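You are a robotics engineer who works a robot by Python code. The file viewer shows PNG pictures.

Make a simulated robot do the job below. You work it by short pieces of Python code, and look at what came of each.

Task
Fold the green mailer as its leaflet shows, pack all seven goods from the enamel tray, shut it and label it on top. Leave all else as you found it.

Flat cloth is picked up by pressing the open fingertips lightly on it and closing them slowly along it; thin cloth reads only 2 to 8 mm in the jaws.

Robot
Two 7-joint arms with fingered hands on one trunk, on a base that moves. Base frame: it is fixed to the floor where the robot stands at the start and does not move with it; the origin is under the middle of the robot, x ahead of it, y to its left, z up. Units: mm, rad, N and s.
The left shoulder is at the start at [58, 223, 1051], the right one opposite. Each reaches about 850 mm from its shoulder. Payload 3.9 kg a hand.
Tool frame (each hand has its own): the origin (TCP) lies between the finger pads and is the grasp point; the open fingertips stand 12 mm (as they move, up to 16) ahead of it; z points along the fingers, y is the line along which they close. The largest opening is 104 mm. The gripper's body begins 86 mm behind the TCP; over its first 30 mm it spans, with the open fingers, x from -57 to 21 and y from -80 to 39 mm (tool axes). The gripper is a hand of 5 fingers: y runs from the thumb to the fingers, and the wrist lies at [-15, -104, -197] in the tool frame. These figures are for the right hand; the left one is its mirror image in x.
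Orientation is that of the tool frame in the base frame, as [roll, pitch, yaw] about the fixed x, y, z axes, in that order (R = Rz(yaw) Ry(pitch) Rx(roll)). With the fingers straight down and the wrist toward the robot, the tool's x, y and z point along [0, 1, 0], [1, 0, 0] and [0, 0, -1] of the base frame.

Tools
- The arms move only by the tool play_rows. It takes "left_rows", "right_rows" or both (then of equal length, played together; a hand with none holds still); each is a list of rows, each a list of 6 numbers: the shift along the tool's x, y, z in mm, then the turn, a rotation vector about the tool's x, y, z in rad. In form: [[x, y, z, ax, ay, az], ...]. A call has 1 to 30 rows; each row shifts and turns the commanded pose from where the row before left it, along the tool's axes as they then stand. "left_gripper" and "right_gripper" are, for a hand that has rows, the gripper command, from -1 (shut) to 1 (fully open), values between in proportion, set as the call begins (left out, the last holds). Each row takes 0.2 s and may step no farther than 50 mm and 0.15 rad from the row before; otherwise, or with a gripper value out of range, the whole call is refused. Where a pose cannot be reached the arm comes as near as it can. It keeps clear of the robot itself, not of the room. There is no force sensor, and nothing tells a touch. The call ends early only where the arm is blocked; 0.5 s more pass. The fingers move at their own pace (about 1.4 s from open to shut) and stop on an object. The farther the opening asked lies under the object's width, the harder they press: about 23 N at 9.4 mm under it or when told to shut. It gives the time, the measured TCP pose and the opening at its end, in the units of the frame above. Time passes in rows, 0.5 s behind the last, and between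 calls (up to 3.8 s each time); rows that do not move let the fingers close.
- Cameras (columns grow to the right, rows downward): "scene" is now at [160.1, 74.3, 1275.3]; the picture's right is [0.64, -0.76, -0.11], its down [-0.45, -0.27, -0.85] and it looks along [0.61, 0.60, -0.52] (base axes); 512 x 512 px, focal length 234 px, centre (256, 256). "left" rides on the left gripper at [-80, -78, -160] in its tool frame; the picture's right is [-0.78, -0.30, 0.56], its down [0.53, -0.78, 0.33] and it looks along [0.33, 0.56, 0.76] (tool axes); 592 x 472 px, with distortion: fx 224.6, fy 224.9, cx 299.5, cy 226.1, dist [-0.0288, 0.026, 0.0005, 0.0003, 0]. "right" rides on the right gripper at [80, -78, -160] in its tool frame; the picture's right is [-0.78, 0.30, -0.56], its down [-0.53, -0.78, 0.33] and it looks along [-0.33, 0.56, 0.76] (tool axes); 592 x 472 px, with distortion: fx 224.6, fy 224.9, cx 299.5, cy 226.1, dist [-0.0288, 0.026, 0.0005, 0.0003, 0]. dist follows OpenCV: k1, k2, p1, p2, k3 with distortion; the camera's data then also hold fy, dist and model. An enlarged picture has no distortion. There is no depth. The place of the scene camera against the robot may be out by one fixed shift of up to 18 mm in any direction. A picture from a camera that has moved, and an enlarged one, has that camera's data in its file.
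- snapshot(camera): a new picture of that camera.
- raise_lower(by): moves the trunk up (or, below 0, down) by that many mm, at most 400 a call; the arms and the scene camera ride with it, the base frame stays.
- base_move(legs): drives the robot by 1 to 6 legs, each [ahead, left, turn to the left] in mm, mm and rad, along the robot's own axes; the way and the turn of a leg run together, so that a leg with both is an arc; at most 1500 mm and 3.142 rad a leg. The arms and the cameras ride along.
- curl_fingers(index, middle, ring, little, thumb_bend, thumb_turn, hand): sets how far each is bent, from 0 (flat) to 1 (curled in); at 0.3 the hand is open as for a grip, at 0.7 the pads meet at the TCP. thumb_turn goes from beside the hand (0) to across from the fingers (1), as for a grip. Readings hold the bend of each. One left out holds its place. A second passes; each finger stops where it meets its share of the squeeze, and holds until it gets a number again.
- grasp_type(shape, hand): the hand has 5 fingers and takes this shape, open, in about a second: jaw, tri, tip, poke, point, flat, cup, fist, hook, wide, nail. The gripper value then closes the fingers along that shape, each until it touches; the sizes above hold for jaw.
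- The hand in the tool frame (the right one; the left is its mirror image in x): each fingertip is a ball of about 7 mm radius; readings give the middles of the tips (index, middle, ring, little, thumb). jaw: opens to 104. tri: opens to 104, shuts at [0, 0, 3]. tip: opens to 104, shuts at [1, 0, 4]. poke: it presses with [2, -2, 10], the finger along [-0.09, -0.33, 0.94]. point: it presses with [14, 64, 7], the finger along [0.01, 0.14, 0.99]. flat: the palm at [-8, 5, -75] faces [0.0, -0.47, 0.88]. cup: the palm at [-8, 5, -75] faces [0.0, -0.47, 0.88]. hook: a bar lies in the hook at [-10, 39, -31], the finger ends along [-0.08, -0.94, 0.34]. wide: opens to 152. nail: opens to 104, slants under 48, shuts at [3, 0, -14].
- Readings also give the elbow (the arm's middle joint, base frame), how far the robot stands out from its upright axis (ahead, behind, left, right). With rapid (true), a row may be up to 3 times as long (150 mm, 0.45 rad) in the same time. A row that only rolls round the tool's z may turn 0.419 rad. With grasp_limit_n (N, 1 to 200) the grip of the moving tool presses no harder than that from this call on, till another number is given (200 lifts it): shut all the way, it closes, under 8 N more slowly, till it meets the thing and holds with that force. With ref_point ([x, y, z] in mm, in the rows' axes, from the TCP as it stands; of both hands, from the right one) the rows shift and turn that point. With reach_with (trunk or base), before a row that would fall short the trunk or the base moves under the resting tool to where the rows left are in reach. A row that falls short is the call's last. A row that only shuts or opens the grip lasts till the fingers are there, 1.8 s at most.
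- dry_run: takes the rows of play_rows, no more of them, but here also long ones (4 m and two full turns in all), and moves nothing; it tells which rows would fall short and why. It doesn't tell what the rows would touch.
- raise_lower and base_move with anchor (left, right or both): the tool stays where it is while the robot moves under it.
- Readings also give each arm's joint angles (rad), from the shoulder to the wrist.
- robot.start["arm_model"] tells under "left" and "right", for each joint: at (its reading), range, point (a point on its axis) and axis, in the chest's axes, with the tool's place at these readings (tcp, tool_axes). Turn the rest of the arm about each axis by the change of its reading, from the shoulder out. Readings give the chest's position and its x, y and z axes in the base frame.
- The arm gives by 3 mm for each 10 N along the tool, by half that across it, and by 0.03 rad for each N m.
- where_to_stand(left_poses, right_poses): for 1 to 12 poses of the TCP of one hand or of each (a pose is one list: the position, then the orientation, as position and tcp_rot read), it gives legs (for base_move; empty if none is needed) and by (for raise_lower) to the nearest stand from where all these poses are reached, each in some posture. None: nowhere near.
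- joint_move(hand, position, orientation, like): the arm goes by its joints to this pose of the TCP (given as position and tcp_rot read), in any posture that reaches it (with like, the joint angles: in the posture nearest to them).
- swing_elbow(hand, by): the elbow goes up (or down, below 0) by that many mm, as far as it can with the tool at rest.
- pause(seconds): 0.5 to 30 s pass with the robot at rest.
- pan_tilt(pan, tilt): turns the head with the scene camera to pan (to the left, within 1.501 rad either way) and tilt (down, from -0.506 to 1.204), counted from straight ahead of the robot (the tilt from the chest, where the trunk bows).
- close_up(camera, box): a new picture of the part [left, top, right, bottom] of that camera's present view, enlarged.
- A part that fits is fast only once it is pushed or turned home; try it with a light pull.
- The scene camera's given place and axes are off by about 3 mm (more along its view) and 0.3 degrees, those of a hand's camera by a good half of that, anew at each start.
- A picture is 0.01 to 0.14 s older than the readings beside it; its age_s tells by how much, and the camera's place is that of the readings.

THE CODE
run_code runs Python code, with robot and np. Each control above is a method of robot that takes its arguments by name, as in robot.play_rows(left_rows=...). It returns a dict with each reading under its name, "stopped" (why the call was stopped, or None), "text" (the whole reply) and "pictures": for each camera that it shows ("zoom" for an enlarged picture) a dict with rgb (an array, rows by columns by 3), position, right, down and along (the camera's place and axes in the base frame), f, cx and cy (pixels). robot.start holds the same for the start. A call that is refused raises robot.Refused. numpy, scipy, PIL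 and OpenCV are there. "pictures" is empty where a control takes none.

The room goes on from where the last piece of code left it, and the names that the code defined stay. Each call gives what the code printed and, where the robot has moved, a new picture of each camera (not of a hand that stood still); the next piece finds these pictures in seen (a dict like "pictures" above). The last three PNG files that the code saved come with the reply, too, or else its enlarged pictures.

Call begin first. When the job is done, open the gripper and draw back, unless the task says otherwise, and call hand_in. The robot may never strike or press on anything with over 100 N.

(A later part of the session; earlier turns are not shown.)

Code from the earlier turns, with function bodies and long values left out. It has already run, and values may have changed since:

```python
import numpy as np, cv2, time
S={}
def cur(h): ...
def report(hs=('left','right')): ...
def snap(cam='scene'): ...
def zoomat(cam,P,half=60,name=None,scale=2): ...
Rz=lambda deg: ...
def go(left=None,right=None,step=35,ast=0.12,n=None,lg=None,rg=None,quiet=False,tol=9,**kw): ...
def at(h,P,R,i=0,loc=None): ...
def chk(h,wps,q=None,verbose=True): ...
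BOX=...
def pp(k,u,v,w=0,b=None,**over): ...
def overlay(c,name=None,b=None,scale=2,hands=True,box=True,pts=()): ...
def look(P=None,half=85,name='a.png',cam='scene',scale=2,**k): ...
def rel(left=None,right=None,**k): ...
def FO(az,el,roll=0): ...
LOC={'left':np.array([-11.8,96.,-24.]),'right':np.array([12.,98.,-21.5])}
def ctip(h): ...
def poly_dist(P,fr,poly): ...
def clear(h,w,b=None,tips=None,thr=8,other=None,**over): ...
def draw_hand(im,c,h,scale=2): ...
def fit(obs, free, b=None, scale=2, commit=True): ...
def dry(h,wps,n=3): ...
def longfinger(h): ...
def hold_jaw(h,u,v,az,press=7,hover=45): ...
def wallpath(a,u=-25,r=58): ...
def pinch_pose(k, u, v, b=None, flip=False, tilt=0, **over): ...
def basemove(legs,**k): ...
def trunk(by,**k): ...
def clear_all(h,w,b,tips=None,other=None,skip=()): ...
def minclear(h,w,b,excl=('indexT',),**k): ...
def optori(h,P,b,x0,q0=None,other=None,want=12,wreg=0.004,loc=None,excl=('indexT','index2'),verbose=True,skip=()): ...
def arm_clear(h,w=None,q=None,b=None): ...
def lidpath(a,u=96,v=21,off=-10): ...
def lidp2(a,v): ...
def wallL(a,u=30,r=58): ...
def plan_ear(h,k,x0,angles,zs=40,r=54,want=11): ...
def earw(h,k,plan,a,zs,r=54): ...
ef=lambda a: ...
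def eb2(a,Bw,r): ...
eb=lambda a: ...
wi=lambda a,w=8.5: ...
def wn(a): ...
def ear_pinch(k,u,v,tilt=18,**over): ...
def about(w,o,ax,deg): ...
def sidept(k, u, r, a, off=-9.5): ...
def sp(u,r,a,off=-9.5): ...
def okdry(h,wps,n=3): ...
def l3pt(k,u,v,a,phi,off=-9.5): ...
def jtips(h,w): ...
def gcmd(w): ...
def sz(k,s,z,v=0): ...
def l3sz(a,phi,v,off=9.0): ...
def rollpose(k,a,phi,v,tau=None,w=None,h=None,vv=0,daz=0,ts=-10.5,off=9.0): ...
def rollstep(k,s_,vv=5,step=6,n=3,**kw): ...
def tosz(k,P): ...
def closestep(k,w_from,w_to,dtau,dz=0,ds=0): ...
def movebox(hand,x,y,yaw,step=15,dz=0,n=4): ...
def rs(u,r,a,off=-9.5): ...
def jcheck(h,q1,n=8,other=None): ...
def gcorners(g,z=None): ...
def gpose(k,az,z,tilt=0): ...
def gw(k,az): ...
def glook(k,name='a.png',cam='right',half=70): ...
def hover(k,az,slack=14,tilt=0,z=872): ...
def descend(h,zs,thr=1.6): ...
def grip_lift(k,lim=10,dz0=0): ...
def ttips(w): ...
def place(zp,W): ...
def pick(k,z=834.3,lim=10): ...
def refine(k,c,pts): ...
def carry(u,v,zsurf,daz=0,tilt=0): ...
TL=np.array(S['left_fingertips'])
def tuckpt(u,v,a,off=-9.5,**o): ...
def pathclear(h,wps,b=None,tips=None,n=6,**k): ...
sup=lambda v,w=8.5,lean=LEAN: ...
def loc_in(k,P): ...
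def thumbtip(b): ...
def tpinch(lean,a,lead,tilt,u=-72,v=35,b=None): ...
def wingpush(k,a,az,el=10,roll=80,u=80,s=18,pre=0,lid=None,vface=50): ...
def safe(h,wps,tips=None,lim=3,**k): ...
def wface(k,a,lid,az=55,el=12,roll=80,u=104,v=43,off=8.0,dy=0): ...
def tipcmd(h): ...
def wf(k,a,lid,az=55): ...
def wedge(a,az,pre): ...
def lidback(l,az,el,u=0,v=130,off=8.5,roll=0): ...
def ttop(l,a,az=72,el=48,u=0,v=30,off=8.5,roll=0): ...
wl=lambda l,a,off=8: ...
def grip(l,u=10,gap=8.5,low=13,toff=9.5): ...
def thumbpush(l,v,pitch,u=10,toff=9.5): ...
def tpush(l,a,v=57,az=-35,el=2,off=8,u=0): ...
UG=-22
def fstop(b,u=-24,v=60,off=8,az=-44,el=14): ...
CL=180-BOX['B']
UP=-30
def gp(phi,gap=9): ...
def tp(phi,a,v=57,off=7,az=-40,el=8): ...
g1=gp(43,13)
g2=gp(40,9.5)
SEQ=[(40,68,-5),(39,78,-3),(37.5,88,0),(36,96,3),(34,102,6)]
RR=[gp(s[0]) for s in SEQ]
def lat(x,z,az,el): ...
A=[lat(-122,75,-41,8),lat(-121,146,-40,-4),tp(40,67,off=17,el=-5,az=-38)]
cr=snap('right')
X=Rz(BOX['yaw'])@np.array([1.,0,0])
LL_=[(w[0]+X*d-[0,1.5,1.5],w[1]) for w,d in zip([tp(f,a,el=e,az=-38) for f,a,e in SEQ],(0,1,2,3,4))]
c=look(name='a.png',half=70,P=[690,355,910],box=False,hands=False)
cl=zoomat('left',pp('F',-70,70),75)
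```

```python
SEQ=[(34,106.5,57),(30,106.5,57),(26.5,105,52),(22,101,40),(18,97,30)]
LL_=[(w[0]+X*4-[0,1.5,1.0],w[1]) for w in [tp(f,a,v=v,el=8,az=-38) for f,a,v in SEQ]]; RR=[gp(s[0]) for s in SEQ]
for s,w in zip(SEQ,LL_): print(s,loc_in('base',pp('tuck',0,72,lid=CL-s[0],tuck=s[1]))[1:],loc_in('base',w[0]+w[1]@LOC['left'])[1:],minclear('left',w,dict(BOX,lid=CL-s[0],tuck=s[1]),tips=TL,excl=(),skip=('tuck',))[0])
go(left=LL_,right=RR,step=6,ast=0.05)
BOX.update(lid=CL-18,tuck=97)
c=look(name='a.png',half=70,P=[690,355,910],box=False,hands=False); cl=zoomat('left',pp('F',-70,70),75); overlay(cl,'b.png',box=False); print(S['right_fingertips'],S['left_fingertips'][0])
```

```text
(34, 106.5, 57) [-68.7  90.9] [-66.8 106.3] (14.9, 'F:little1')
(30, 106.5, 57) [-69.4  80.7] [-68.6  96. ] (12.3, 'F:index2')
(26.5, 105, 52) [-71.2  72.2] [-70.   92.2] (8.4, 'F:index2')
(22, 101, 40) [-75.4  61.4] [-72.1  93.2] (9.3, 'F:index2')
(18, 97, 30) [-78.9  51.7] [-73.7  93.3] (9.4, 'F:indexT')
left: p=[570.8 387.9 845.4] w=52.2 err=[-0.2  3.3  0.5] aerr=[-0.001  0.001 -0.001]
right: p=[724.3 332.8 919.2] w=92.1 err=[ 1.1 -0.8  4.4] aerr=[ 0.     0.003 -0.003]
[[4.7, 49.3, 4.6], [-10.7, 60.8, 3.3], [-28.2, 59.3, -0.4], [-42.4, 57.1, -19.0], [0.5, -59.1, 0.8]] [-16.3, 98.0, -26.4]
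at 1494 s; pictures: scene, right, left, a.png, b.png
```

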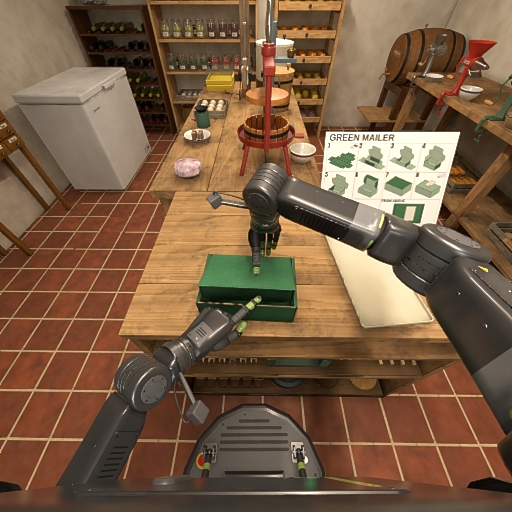

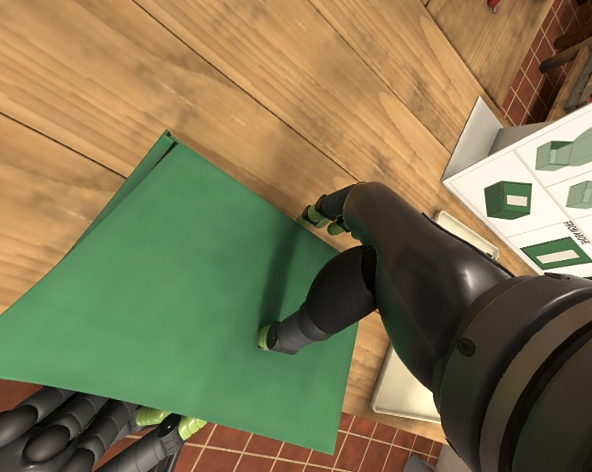

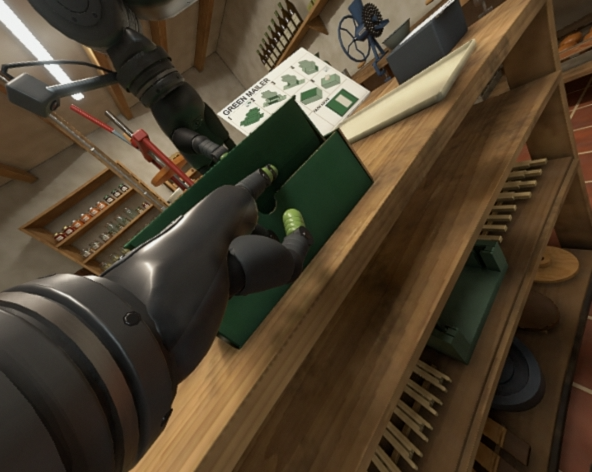

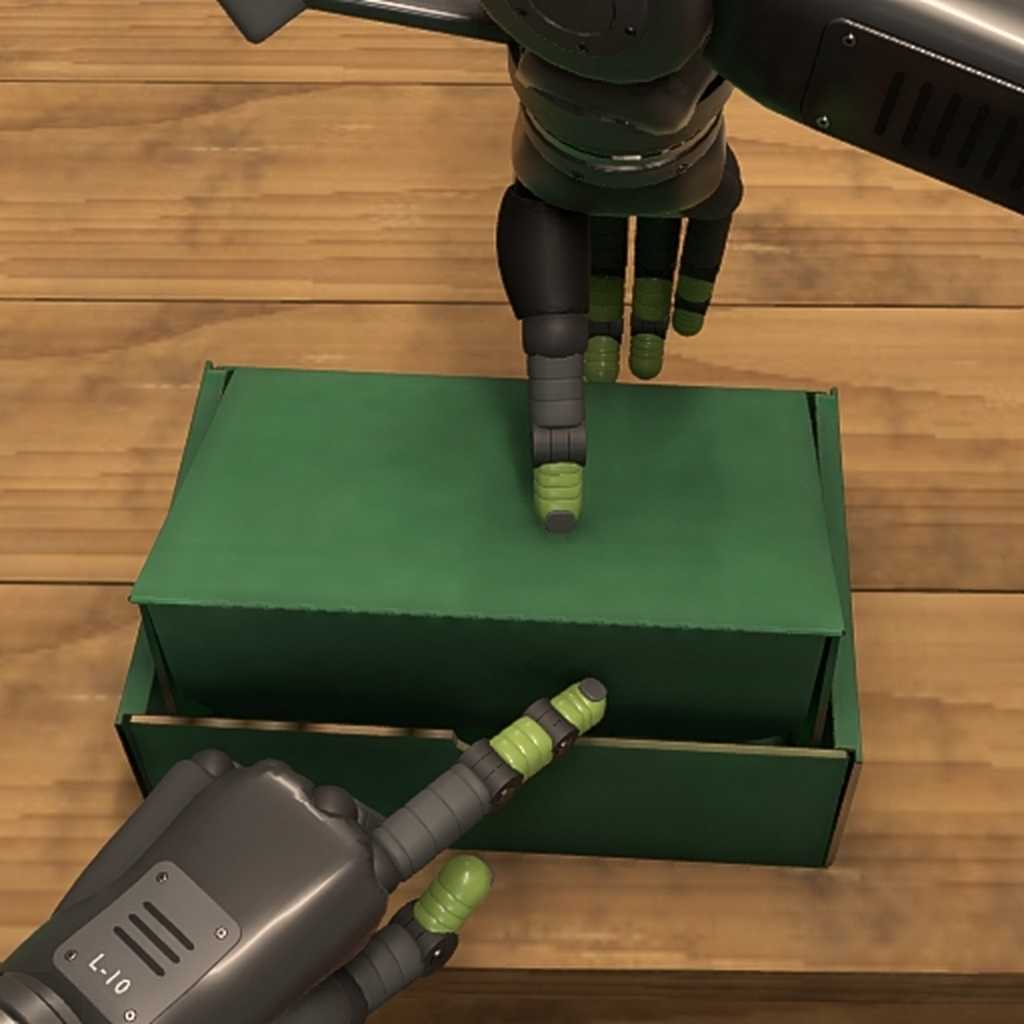

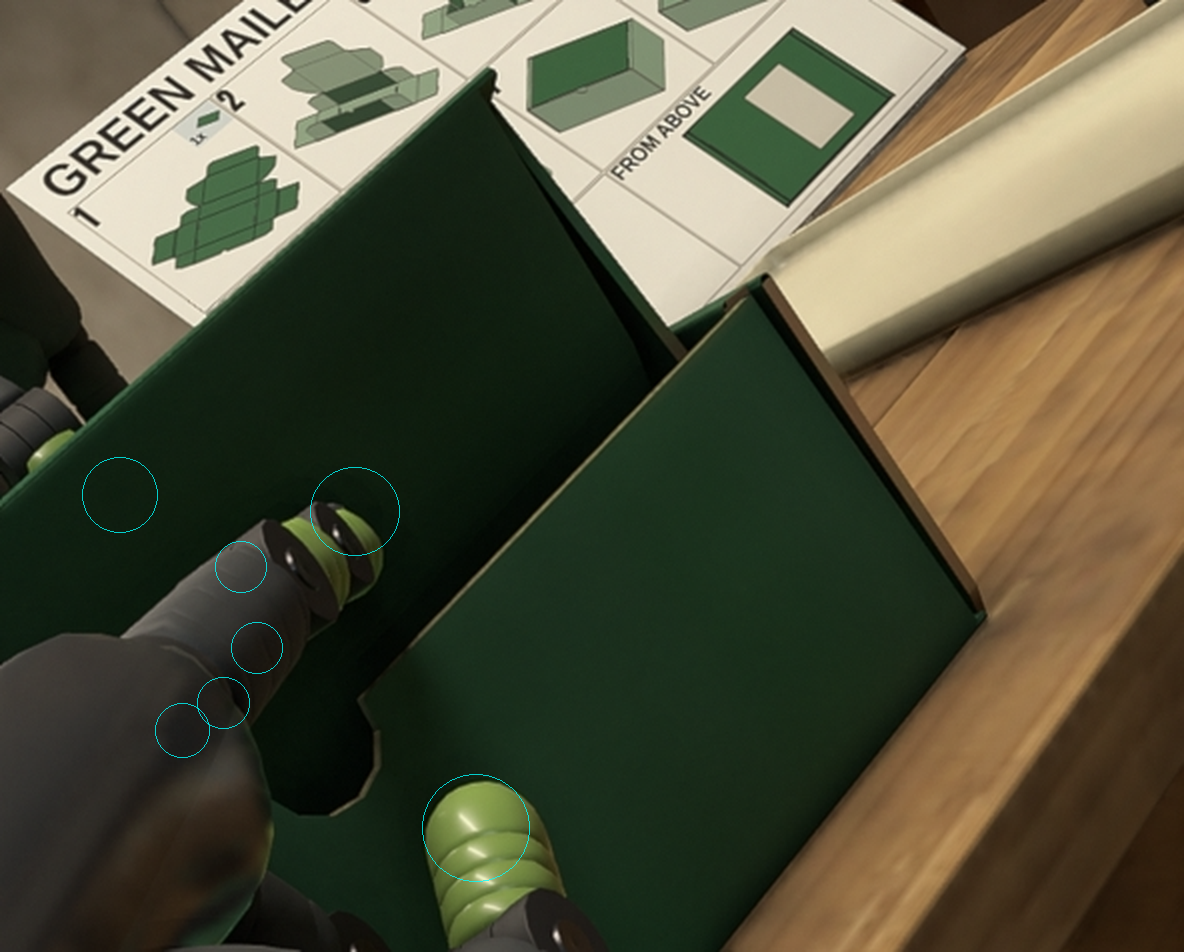

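```python
import inspect
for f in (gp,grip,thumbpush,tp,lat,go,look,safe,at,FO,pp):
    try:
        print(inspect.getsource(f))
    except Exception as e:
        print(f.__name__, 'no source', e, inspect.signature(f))
print(BOX)
report()
```

```text
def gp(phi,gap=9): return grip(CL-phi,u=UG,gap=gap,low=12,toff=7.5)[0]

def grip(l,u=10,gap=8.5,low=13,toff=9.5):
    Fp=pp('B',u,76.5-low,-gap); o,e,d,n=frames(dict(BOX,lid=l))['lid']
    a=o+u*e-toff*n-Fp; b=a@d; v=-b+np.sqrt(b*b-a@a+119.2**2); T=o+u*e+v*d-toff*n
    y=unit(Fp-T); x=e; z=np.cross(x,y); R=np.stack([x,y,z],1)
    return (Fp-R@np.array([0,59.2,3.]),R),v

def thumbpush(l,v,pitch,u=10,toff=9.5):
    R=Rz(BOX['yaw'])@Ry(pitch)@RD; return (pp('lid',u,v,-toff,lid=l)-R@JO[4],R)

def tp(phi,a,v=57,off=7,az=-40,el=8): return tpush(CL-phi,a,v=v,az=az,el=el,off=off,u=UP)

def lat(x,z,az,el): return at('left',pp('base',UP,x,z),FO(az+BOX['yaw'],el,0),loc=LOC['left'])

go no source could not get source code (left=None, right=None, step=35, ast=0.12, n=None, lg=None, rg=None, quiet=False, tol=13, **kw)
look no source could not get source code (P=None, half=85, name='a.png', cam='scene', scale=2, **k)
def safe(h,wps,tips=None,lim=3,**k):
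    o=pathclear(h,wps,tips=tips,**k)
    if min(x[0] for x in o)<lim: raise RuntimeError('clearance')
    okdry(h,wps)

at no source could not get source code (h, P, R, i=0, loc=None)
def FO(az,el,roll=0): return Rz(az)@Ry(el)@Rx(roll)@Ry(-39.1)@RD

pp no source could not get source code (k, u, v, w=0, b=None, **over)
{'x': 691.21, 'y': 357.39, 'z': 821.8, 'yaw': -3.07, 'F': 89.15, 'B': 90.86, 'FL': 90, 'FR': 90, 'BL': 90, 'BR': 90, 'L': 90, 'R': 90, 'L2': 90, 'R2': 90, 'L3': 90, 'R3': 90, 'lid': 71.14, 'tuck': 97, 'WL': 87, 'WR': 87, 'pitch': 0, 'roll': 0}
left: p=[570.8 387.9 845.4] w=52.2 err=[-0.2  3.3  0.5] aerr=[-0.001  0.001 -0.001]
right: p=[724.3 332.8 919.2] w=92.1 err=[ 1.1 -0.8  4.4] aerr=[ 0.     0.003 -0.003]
at 1494 s; pictures: none, as the robot has not moved
```

```python
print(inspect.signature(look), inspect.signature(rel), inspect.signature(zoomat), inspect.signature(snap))
import subprocess
print(subprocess.run("grep -n -A14 'def look' /workdir/lib*.py | tail -40; grep -n -A22 'def go(' /workdir/lib*.py | tail -40; grep -n -A8 'def rel(' /workdir/lib*.py; grep -n -A25 'def frames' /workdir/lib*.py | tail -40",shell=True,capture_output=True,text=True).stdout)
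look(np.array([680,358,880]),130,'a.png')
```

```text
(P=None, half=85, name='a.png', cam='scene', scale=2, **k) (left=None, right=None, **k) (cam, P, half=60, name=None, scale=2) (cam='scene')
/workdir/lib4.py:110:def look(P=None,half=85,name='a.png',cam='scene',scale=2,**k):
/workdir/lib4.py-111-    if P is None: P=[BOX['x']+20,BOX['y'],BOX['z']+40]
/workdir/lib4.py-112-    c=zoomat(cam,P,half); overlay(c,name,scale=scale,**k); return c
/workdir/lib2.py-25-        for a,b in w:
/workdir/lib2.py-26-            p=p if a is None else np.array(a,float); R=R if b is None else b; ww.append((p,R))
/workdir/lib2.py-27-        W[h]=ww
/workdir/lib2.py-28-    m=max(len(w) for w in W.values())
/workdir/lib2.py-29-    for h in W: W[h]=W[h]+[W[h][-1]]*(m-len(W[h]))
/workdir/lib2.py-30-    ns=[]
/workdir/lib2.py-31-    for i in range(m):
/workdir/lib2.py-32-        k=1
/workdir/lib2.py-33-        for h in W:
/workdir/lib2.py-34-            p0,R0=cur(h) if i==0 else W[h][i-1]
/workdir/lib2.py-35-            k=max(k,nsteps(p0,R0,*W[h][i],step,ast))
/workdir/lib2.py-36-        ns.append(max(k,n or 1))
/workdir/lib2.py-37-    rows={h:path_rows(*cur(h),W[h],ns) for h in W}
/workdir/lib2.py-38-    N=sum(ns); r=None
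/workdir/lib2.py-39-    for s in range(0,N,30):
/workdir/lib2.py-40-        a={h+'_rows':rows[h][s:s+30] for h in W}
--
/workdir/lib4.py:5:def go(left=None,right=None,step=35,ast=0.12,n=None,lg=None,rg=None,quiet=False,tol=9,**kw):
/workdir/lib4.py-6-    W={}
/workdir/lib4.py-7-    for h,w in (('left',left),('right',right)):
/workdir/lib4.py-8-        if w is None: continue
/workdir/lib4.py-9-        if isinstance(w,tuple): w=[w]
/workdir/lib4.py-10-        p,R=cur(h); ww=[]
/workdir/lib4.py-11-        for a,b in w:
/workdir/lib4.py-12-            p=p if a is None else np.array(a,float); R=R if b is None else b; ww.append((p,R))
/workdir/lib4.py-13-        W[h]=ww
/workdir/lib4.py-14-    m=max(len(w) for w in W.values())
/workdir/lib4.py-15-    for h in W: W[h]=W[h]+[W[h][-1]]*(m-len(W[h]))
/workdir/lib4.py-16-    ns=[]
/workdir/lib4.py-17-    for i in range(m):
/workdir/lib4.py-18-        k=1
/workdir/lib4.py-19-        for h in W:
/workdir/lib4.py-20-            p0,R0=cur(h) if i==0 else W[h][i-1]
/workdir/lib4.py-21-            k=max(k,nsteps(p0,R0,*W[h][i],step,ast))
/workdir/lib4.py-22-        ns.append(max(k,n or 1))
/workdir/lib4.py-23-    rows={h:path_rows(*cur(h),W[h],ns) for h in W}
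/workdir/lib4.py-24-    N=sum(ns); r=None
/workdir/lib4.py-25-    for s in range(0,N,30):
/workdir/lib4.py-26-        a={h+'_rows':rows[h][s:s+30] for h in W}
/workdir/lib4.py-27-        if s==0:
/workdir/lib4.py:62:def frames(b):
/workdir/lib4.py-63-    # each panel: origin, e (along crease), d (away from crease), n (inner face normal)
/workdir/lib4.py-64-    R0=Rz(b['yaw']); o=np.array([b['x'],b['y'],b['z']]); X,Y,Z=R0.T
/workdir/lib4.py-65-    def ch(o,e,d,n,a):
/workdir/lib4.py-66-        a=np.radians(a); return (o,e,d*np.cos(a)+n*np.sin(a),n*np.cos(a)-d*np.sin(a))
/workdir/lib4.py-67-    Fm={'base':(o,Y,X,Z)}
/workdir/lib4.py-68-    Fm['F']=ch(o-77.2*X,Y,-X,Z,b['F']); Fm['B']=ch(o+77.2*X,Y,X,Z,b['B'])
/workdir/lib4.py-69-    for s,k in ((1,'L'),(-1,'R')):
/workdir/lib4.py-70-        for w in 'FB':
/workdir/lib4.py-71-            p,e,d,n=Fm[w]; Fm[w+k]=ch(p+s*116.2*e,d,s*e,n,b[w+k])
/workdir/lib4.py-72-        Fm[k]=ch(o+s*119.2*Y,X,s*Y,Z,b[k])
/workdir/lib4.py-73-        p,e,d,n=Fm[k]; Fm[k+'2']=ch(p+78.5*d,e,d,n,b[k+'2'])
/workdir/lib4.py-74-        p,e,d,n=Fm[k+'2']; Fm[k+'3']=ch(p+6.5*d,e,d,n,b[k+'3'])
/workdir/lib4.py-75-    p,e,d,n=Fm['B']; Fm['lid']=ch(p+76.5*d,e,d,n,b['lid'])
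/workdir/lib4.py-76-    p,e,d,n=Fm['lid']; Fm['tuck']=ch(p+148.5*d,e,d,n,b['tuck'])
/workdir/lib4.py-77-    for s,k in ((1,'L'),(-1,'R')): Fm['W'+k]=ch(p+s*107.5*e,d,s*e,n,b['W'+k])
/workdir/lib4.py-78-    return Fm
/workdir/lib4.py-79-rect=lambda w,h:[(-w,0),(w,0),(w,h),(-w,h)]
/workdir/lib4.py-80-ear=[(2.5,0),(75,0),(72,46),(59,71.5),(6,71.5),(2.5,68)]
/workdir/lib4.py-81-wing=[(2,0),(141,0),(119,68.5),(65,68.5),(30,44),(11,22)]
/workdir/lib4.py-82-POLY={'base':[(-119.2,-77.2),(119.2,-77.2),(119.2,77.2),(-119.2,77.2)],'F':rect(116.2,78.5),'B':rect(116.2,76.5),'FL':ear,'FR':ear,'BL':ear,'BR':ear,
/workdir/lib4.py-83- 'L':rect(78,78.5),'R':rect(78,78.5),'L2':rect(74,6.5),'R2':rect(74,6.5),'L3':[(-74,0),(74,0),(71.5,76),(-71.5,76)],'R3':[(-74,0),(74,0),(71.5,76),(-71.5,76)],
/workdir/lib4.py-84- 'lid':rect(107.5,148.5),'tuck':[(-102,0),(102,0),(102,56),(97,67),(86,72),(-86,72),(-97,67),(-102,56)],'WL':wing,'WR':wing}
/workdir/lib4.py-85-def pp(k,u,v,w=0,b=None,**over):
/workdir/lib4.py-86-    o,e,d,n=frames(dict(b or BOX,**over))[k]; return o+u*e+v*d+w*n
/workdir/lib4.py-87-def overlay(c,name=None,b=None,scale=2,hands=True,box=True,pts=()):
at 1496 s; pictures: a.png
```

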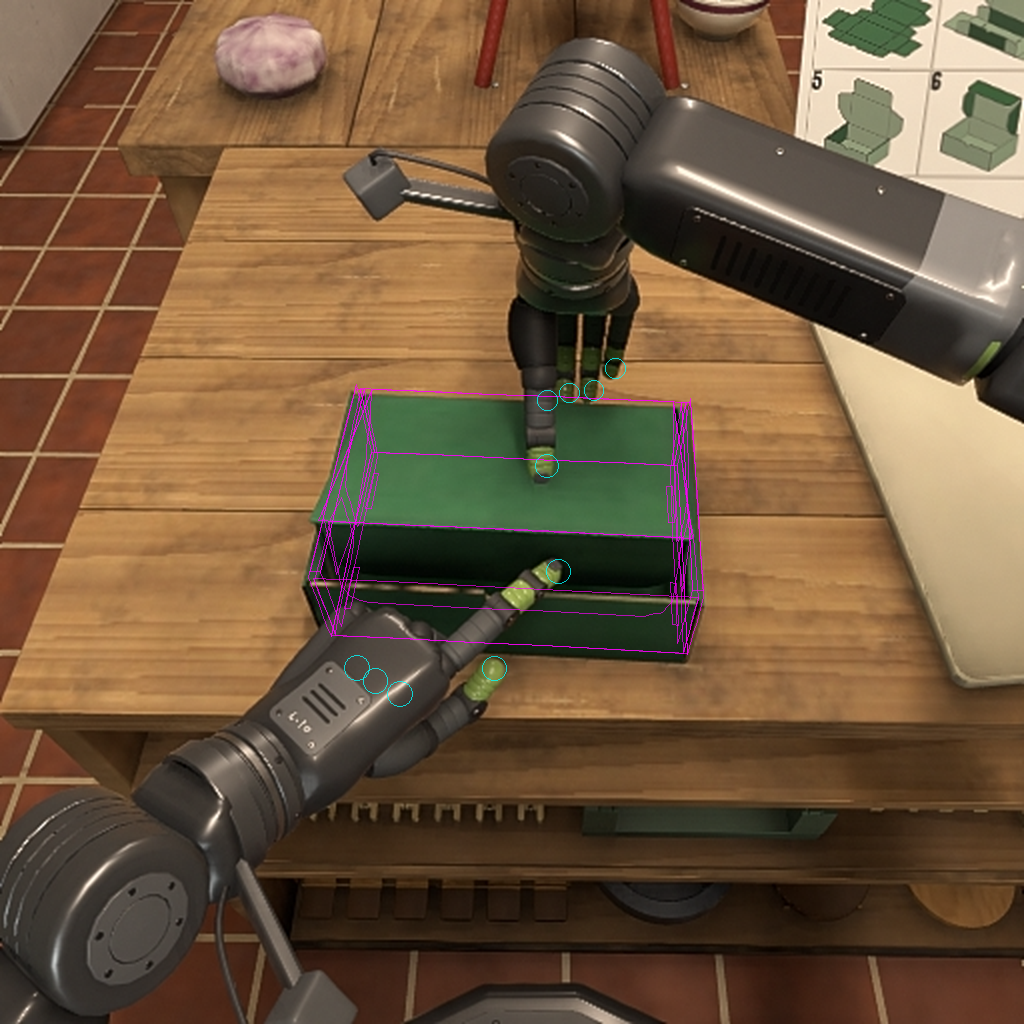

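```python
look(pp('F',70,78),55,'a.png',box=False,hands=False)
look(pp('F',-70,78),55,'b.png',box=False,hands=False)
```

```text
at 1499 s; pictures: a.png, b.png
```

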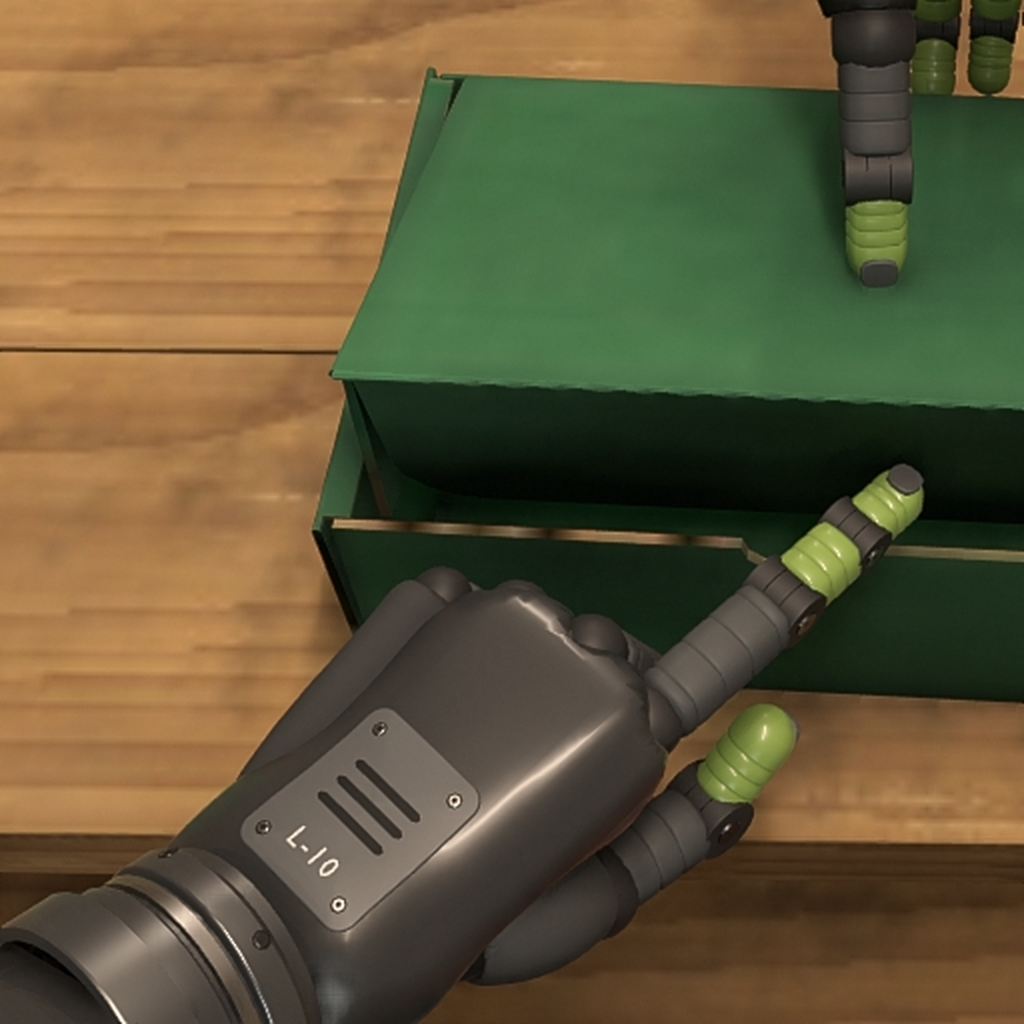

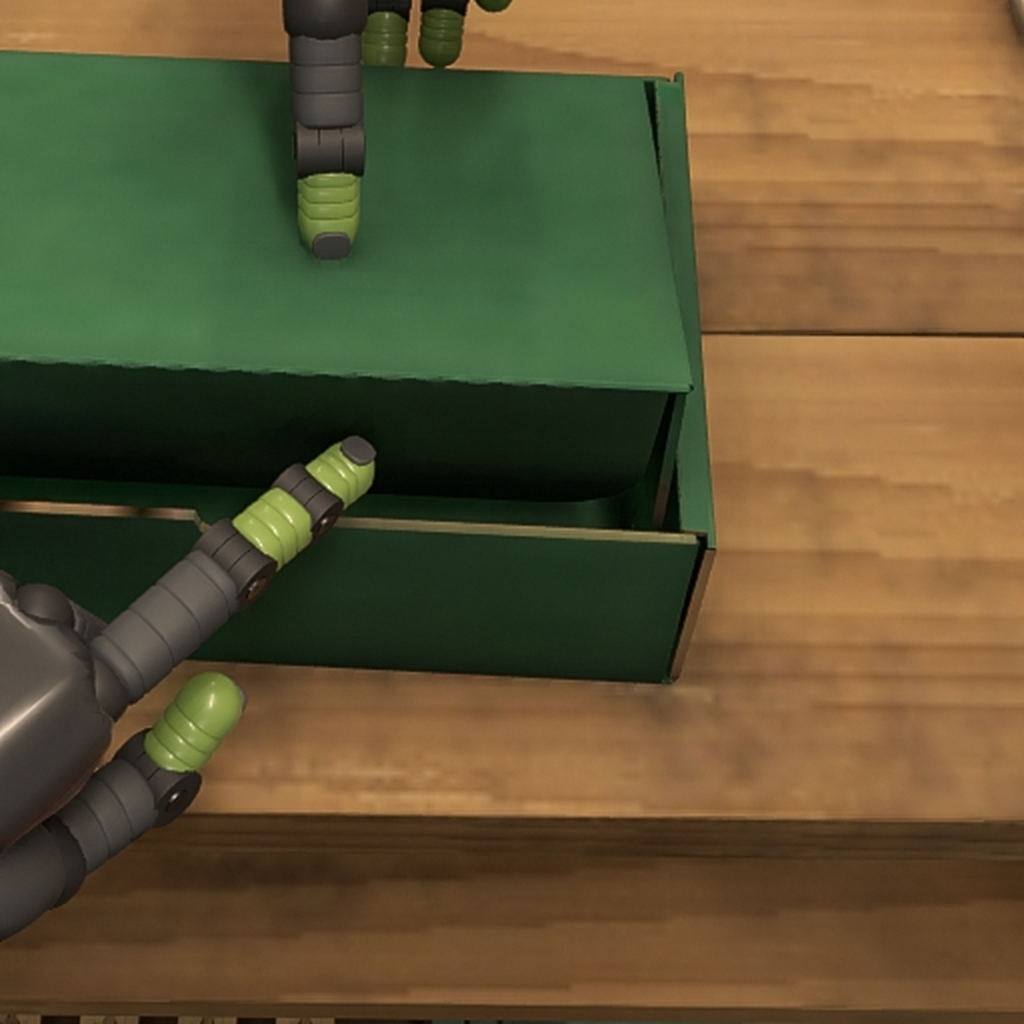

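```python
p,R=cur('left')
go(left=[(p+[-12,0,1],R),(p+[-40,10,8],R)],step=6)
print(np.round(ttips('right'),1))
c=look(np.array([680,358,880]),110,'a.png',box=False)
```

```text
left: p=[531.9 395.8 854.4] w=51.0 err=[0.8 1.1 1.5] aerr=[-0.004  0.003  0.003]
Traceback (most recent call last):
  File "code248", line 4, in <module>
    print(np.round(ttips('right'),1))
                   ~~~~~^^^^^^^^^
  File "code155", line 3, in ttips
    return np.array([[9,7+w/2,4],[-9,7+w/2,4],[-25,-7,-55],[-36,-8,-61],[0,-8-w/2,3.]])
                          ~^~
TypeError: unsupported operand type(s) for /: 'str' and 'int'
at 1504 s; pictures: scene, left
```

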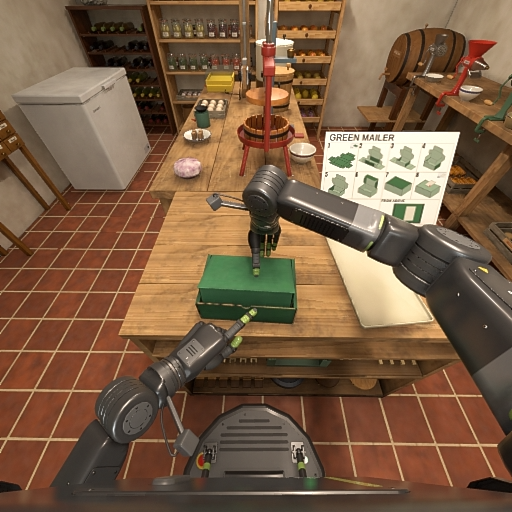

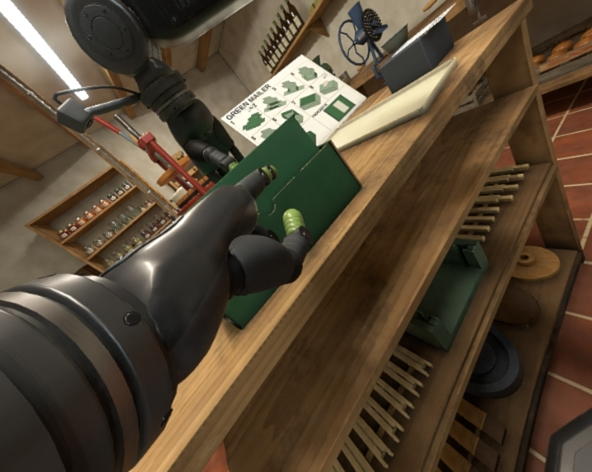

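```python
print([k for k in S.keys()][:60] if isinstance(S,dict) else type(S))
c=look(np.array([680,358,880]),95,'a.png',box=False)
c2=look(pp('B',-22,76),60,'b.png',cam='right',box=False)
```

```text
['stopped', 't', 'left_position', 'left_tcp_rot', 'left_gripper_width', 'left_shape', 'left_bend', 'left_fingertips', 'left_joint angles', 'left_elbow', 'right_position', 'right_tcp_rot', 'right_gripper_width', 'right_shape', 'right_bend', 'right_fingertips', 'right_joint angles', 'right_elbow', 'trunk travel left (down, up)', 'robot x, y, heading', 'stands out', 'chest position', 'chest axes', 'head pan, tilt', 'arm_model', 'last_text', "right joints allow a turn about the tool's z of", "left joints allow a turn about the tool's z of", 'right hand out of reach, approached as far as the arm can', 'the right hand was carried 38.0 mm aside', 'left hand out of reach, approached as far as the arm can']
at 1507 s; pictures: a.png, b.png
```

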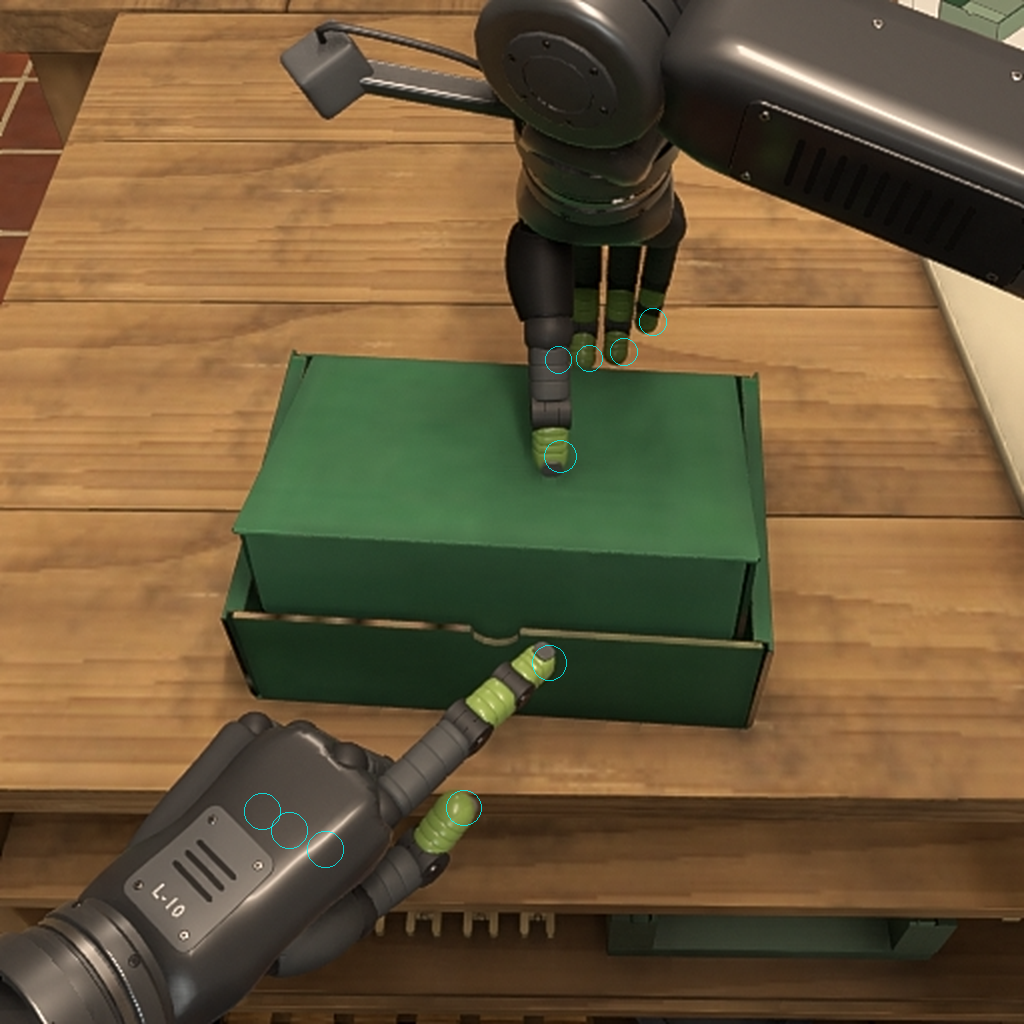

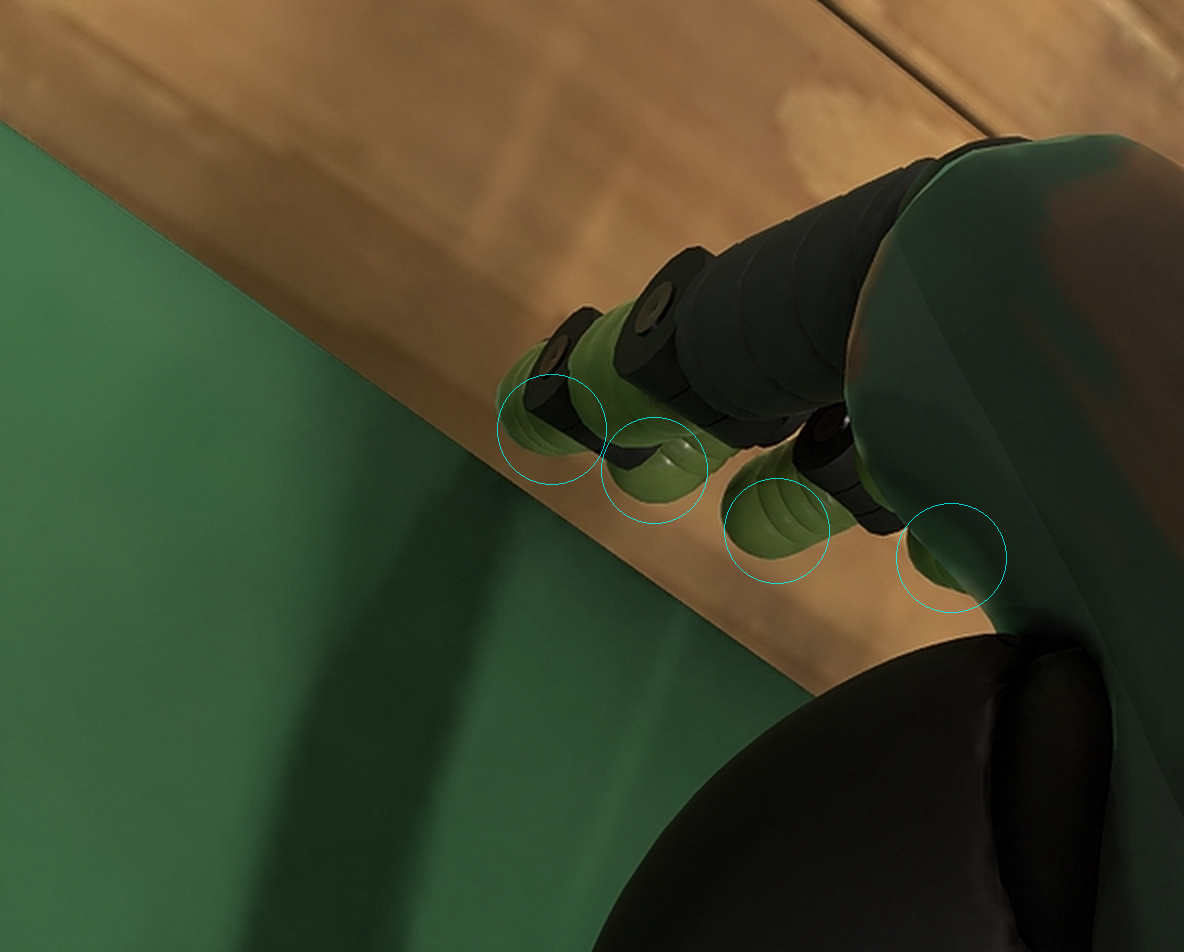

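```python
obs=[(c,(234,615),'F',116.2,78.5),(c,(762,644),'F',-116.2,78.5),(c,(258,696),'F',116.2,0),(c,(746,726),'F',-116.2,0),
(c,(235,530),'lid',107.5,148.5),(c,(758,559),'lid',-107.5,148.5),(c,(312,356),'lid',107.5,0),(c,(737,376),'lid',-107.5,0)]
print(fit(obs,['x','y','yaw','lid']))
print(BOX)
print(np.round(S['right_fingertips'],1), S['right_bend'])
overlay(c,'a.png')
```

```text
{'x': 682.52, 'y': 359.51, 'yaw': -3.56, 'lid': 69.25} res mm [1.8 2.1 2.3 1.9 1.  0.8 2.1 2.5]
{'x': 682.52, 'y': 359.51, 'z': 821.8, 'yaw': -3.56, 'F': 89.15, 'B': 90.86, 'FL': 90, 'FR': 90, 'BL': 90, 'BR': 90, 'L': 90, 'R': 90, 'L2': 90, 'R2': 90, 'L3': 90, 'R3': 90, 'lid': 69.25, 'tuck': 97, 'WL': 87, 'WR': 87, 'pitch': 0, 'roll': 0}
{'x': 682.52, 'y': 359.51, 'z': 821.8, 'yaw': -3.56, 'F': 89.15, 'B': 90.86, 'FL': 90, 'FR': 90, 'BL': 90, 'BR': 90, 'L': 90, 'R': 90, 'L2': 90, 'R2': 90, 'L3': 90, 'R3': 90, 'lid': 69.25, 'tuck': 97, 'WL': 87, 'WR': 87, 'pitch': 0, 'roll': 0}
[[  5.9  54.5   4. ]
 [-10.4  59.4   4.5]
 [-28.2  59.3  -0.4]
 [-42.4  57.1 -19. ]
 [ -0.2 -56.1   1.5]] [0.32, 0.3, 0.3, 0.31, 0.38, 0.97]
at 1507 s; pictures: a.png
```

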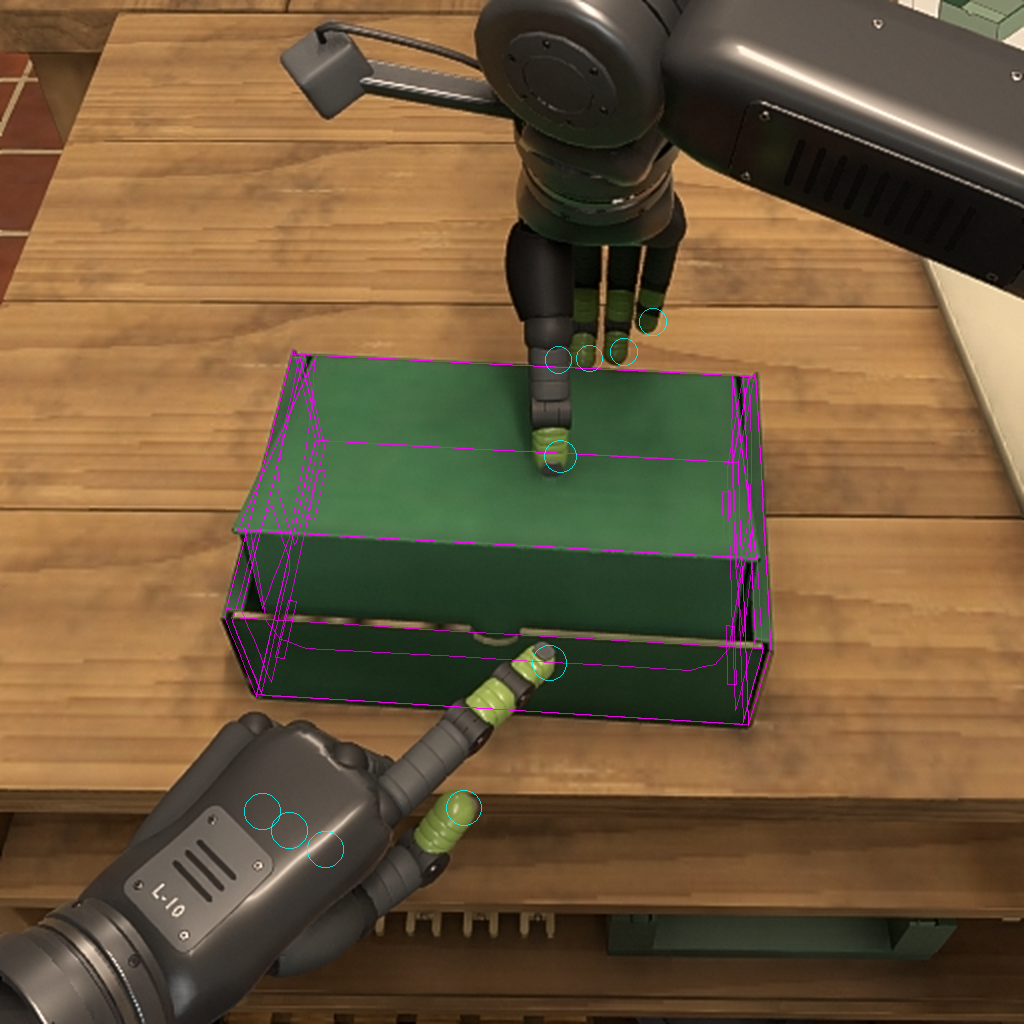

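```python
print(CL,UG)
for ph in (18,14,9,4,0):
    (p,R),v=grip(CL-ph,u=UG,gap=20,low=8,toff=7.5); print(ph,p.round(1),round(v,1),np.degrees(np.arctan2(R[2,1],np.hypot(R[0,1],R[1,1]))).round(1))
print(cur('right')[0], np.degrees(np.arctan2(cur('right')[1][2,1],1)))
g2=lambda ph,gap=18,low=9: grip(CL-ph,u=UG,gap=gap,low=low,toff=7.5)[0]
wps=[g2(16),g2(13),g2(10)]
okdry('right',wps)
go(right=wps,step=3,ast=0.03)
c=look(np.array([680,358,880]),95,'a.png',box=False)
print(np.round(S['right_fingertips'],1))
```

```text
89.14 -22
18 [723.5 334.9 915.7] 97.4 -22.1
14 [722.2 335.  912.6] 97.4 -18.9
9 [720.8 335.1 908.6] 97.5 -14.8
4 [719.6 335.2 904.5] 97.8 -10.6
0 [718.9 335.2 901.1] 98.1 -7.3
[723.166 333.644 914.793] -23.435305984199104
right: p=[718.1 333.5 911.7] w=92.1 err=[-1.2 -1.6  2.7] aerr=[ 0.005  0.002 -0.001]
[[  5.9  57.    3.5]
 [-10.7  59.6   4.7]
 [-28.2  59.3  -0.4]
 [-42.4  57.1 -19. ]
 [  1.2 -55.9   0.9]]
at 1511 s; pictures: scene, right, a.png
```

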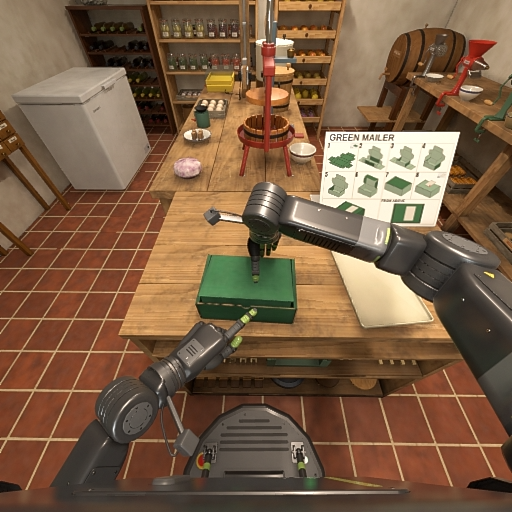

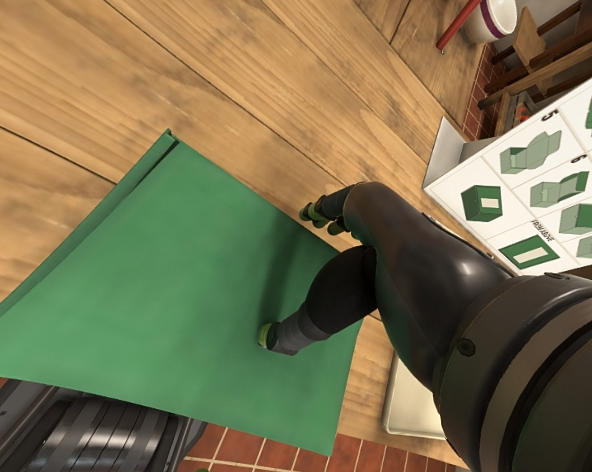

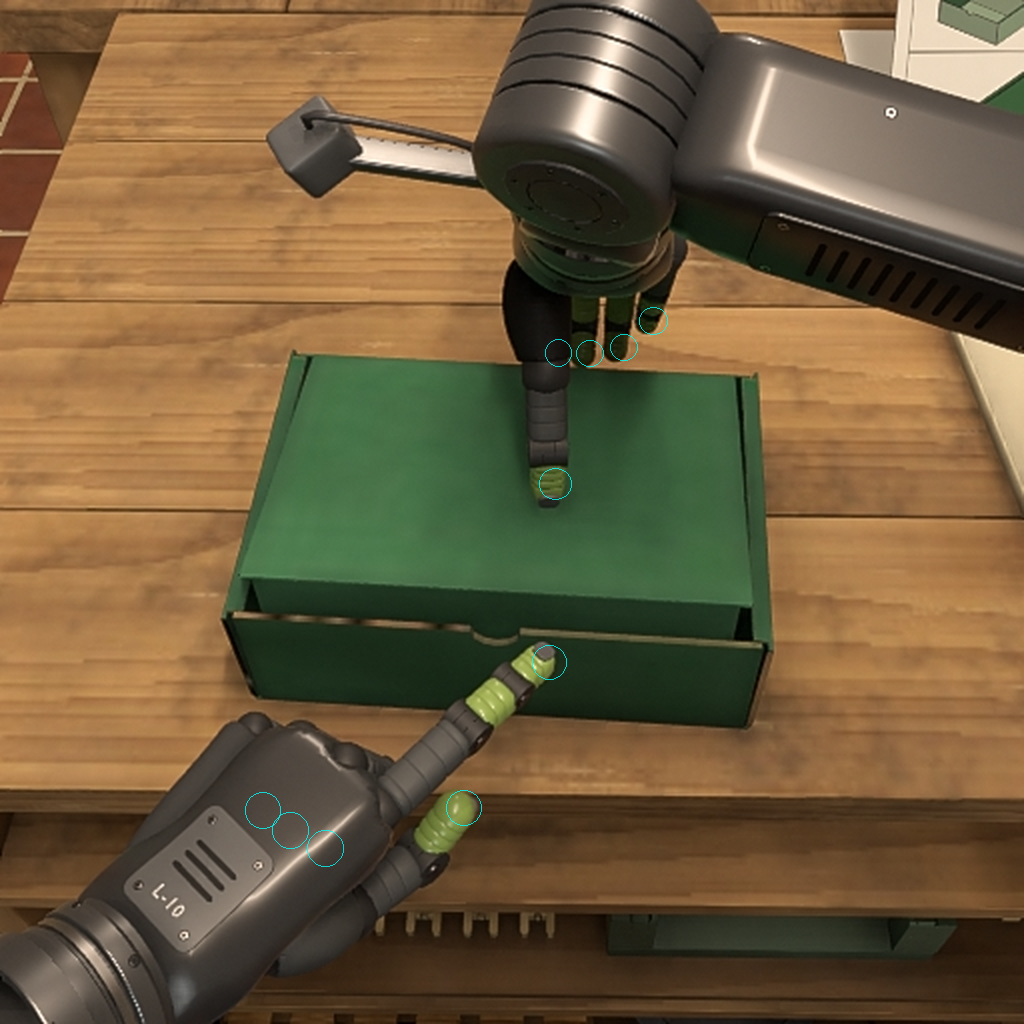

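```python
wps=[g2(7),g2(4),g2(2)]
okdry('right',wps)
go(right=wps,step=2,ast=0.02)
c=look(np.array([680,358,880]),95,'a.png',box=False)
print(np.round(S['right_fingertips'],1))
```

```text
right: p=[716.4 335.4 904.2] w=92.1 err=[-0.9  0.1  1.9] aerr=[ 0.003 -0.001  0.001]
[[  5.9  57.    3.5]
 [-10.7  59.6   4.7]
 [-28.2  59.3  -0.4]
 [-42.4  57.1 -19. ]
 [ -0.4 -55.8   1. ]]
at 1516 s; pictures: scene, right, a.png
```

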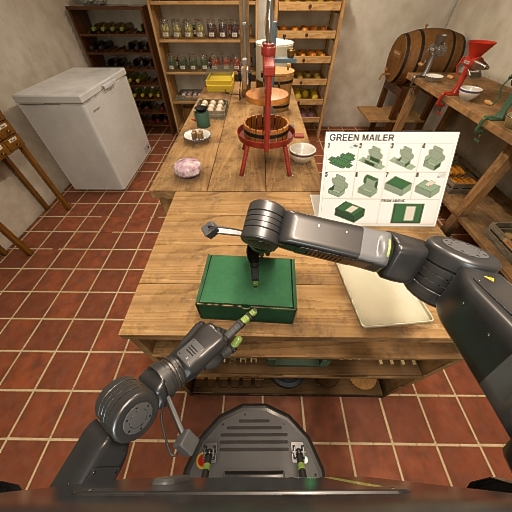

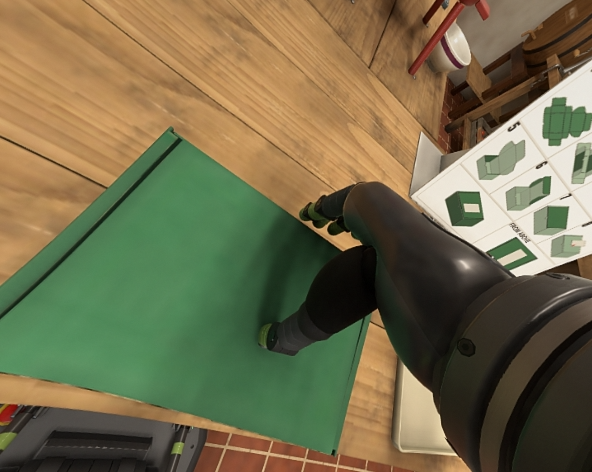

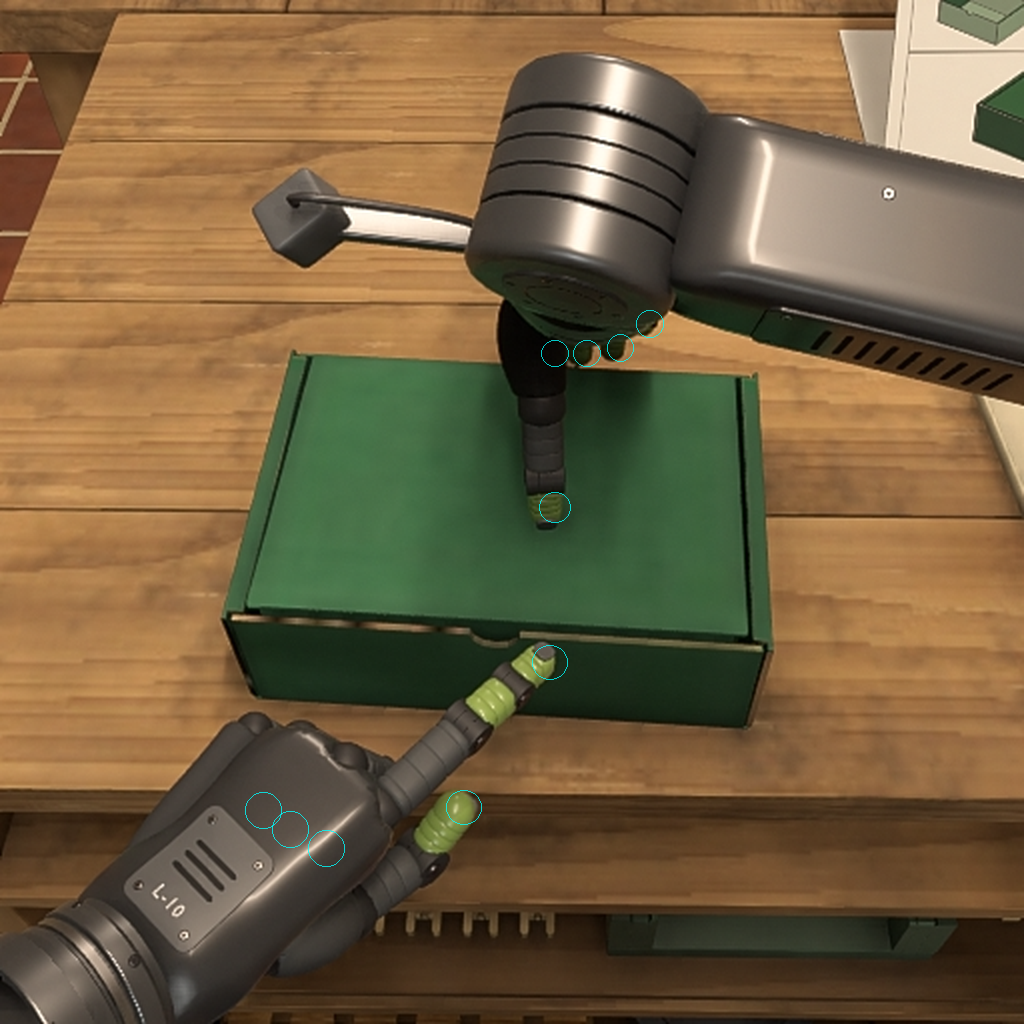

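```python
obs=[(c,(248,606),'lid',107.5,148.5),(c,(748,634),'lid',-107.5,148.5)]
fit(obs,['lid'])
wps=[g2(0.5),g2(-1)]
okdry('right',wps)
go(right=wps,step=1,ast=0.01)
c=look(np.array([660,358,890]),80,'a.png',box=False)
print(np.round(S['right_fingertips'],1))
```

```text
{'lid': 87.67} res mm [2.2 2.2]
right: p=[716.2 333.7 900.5] w=91.8 err=[-0.6 -1.6  0.8] aerr=[0.001 0.002 0.006]
[[  5.9  57.    3.5]
 [-10.7  59.6   4.7]
 [-28.2  59.3  -0.4]
 [-42.4  57.1 -19. ]
 [  1.7 -55.4   1.2]]
at 1520 s; pictures: scene, a.png
```

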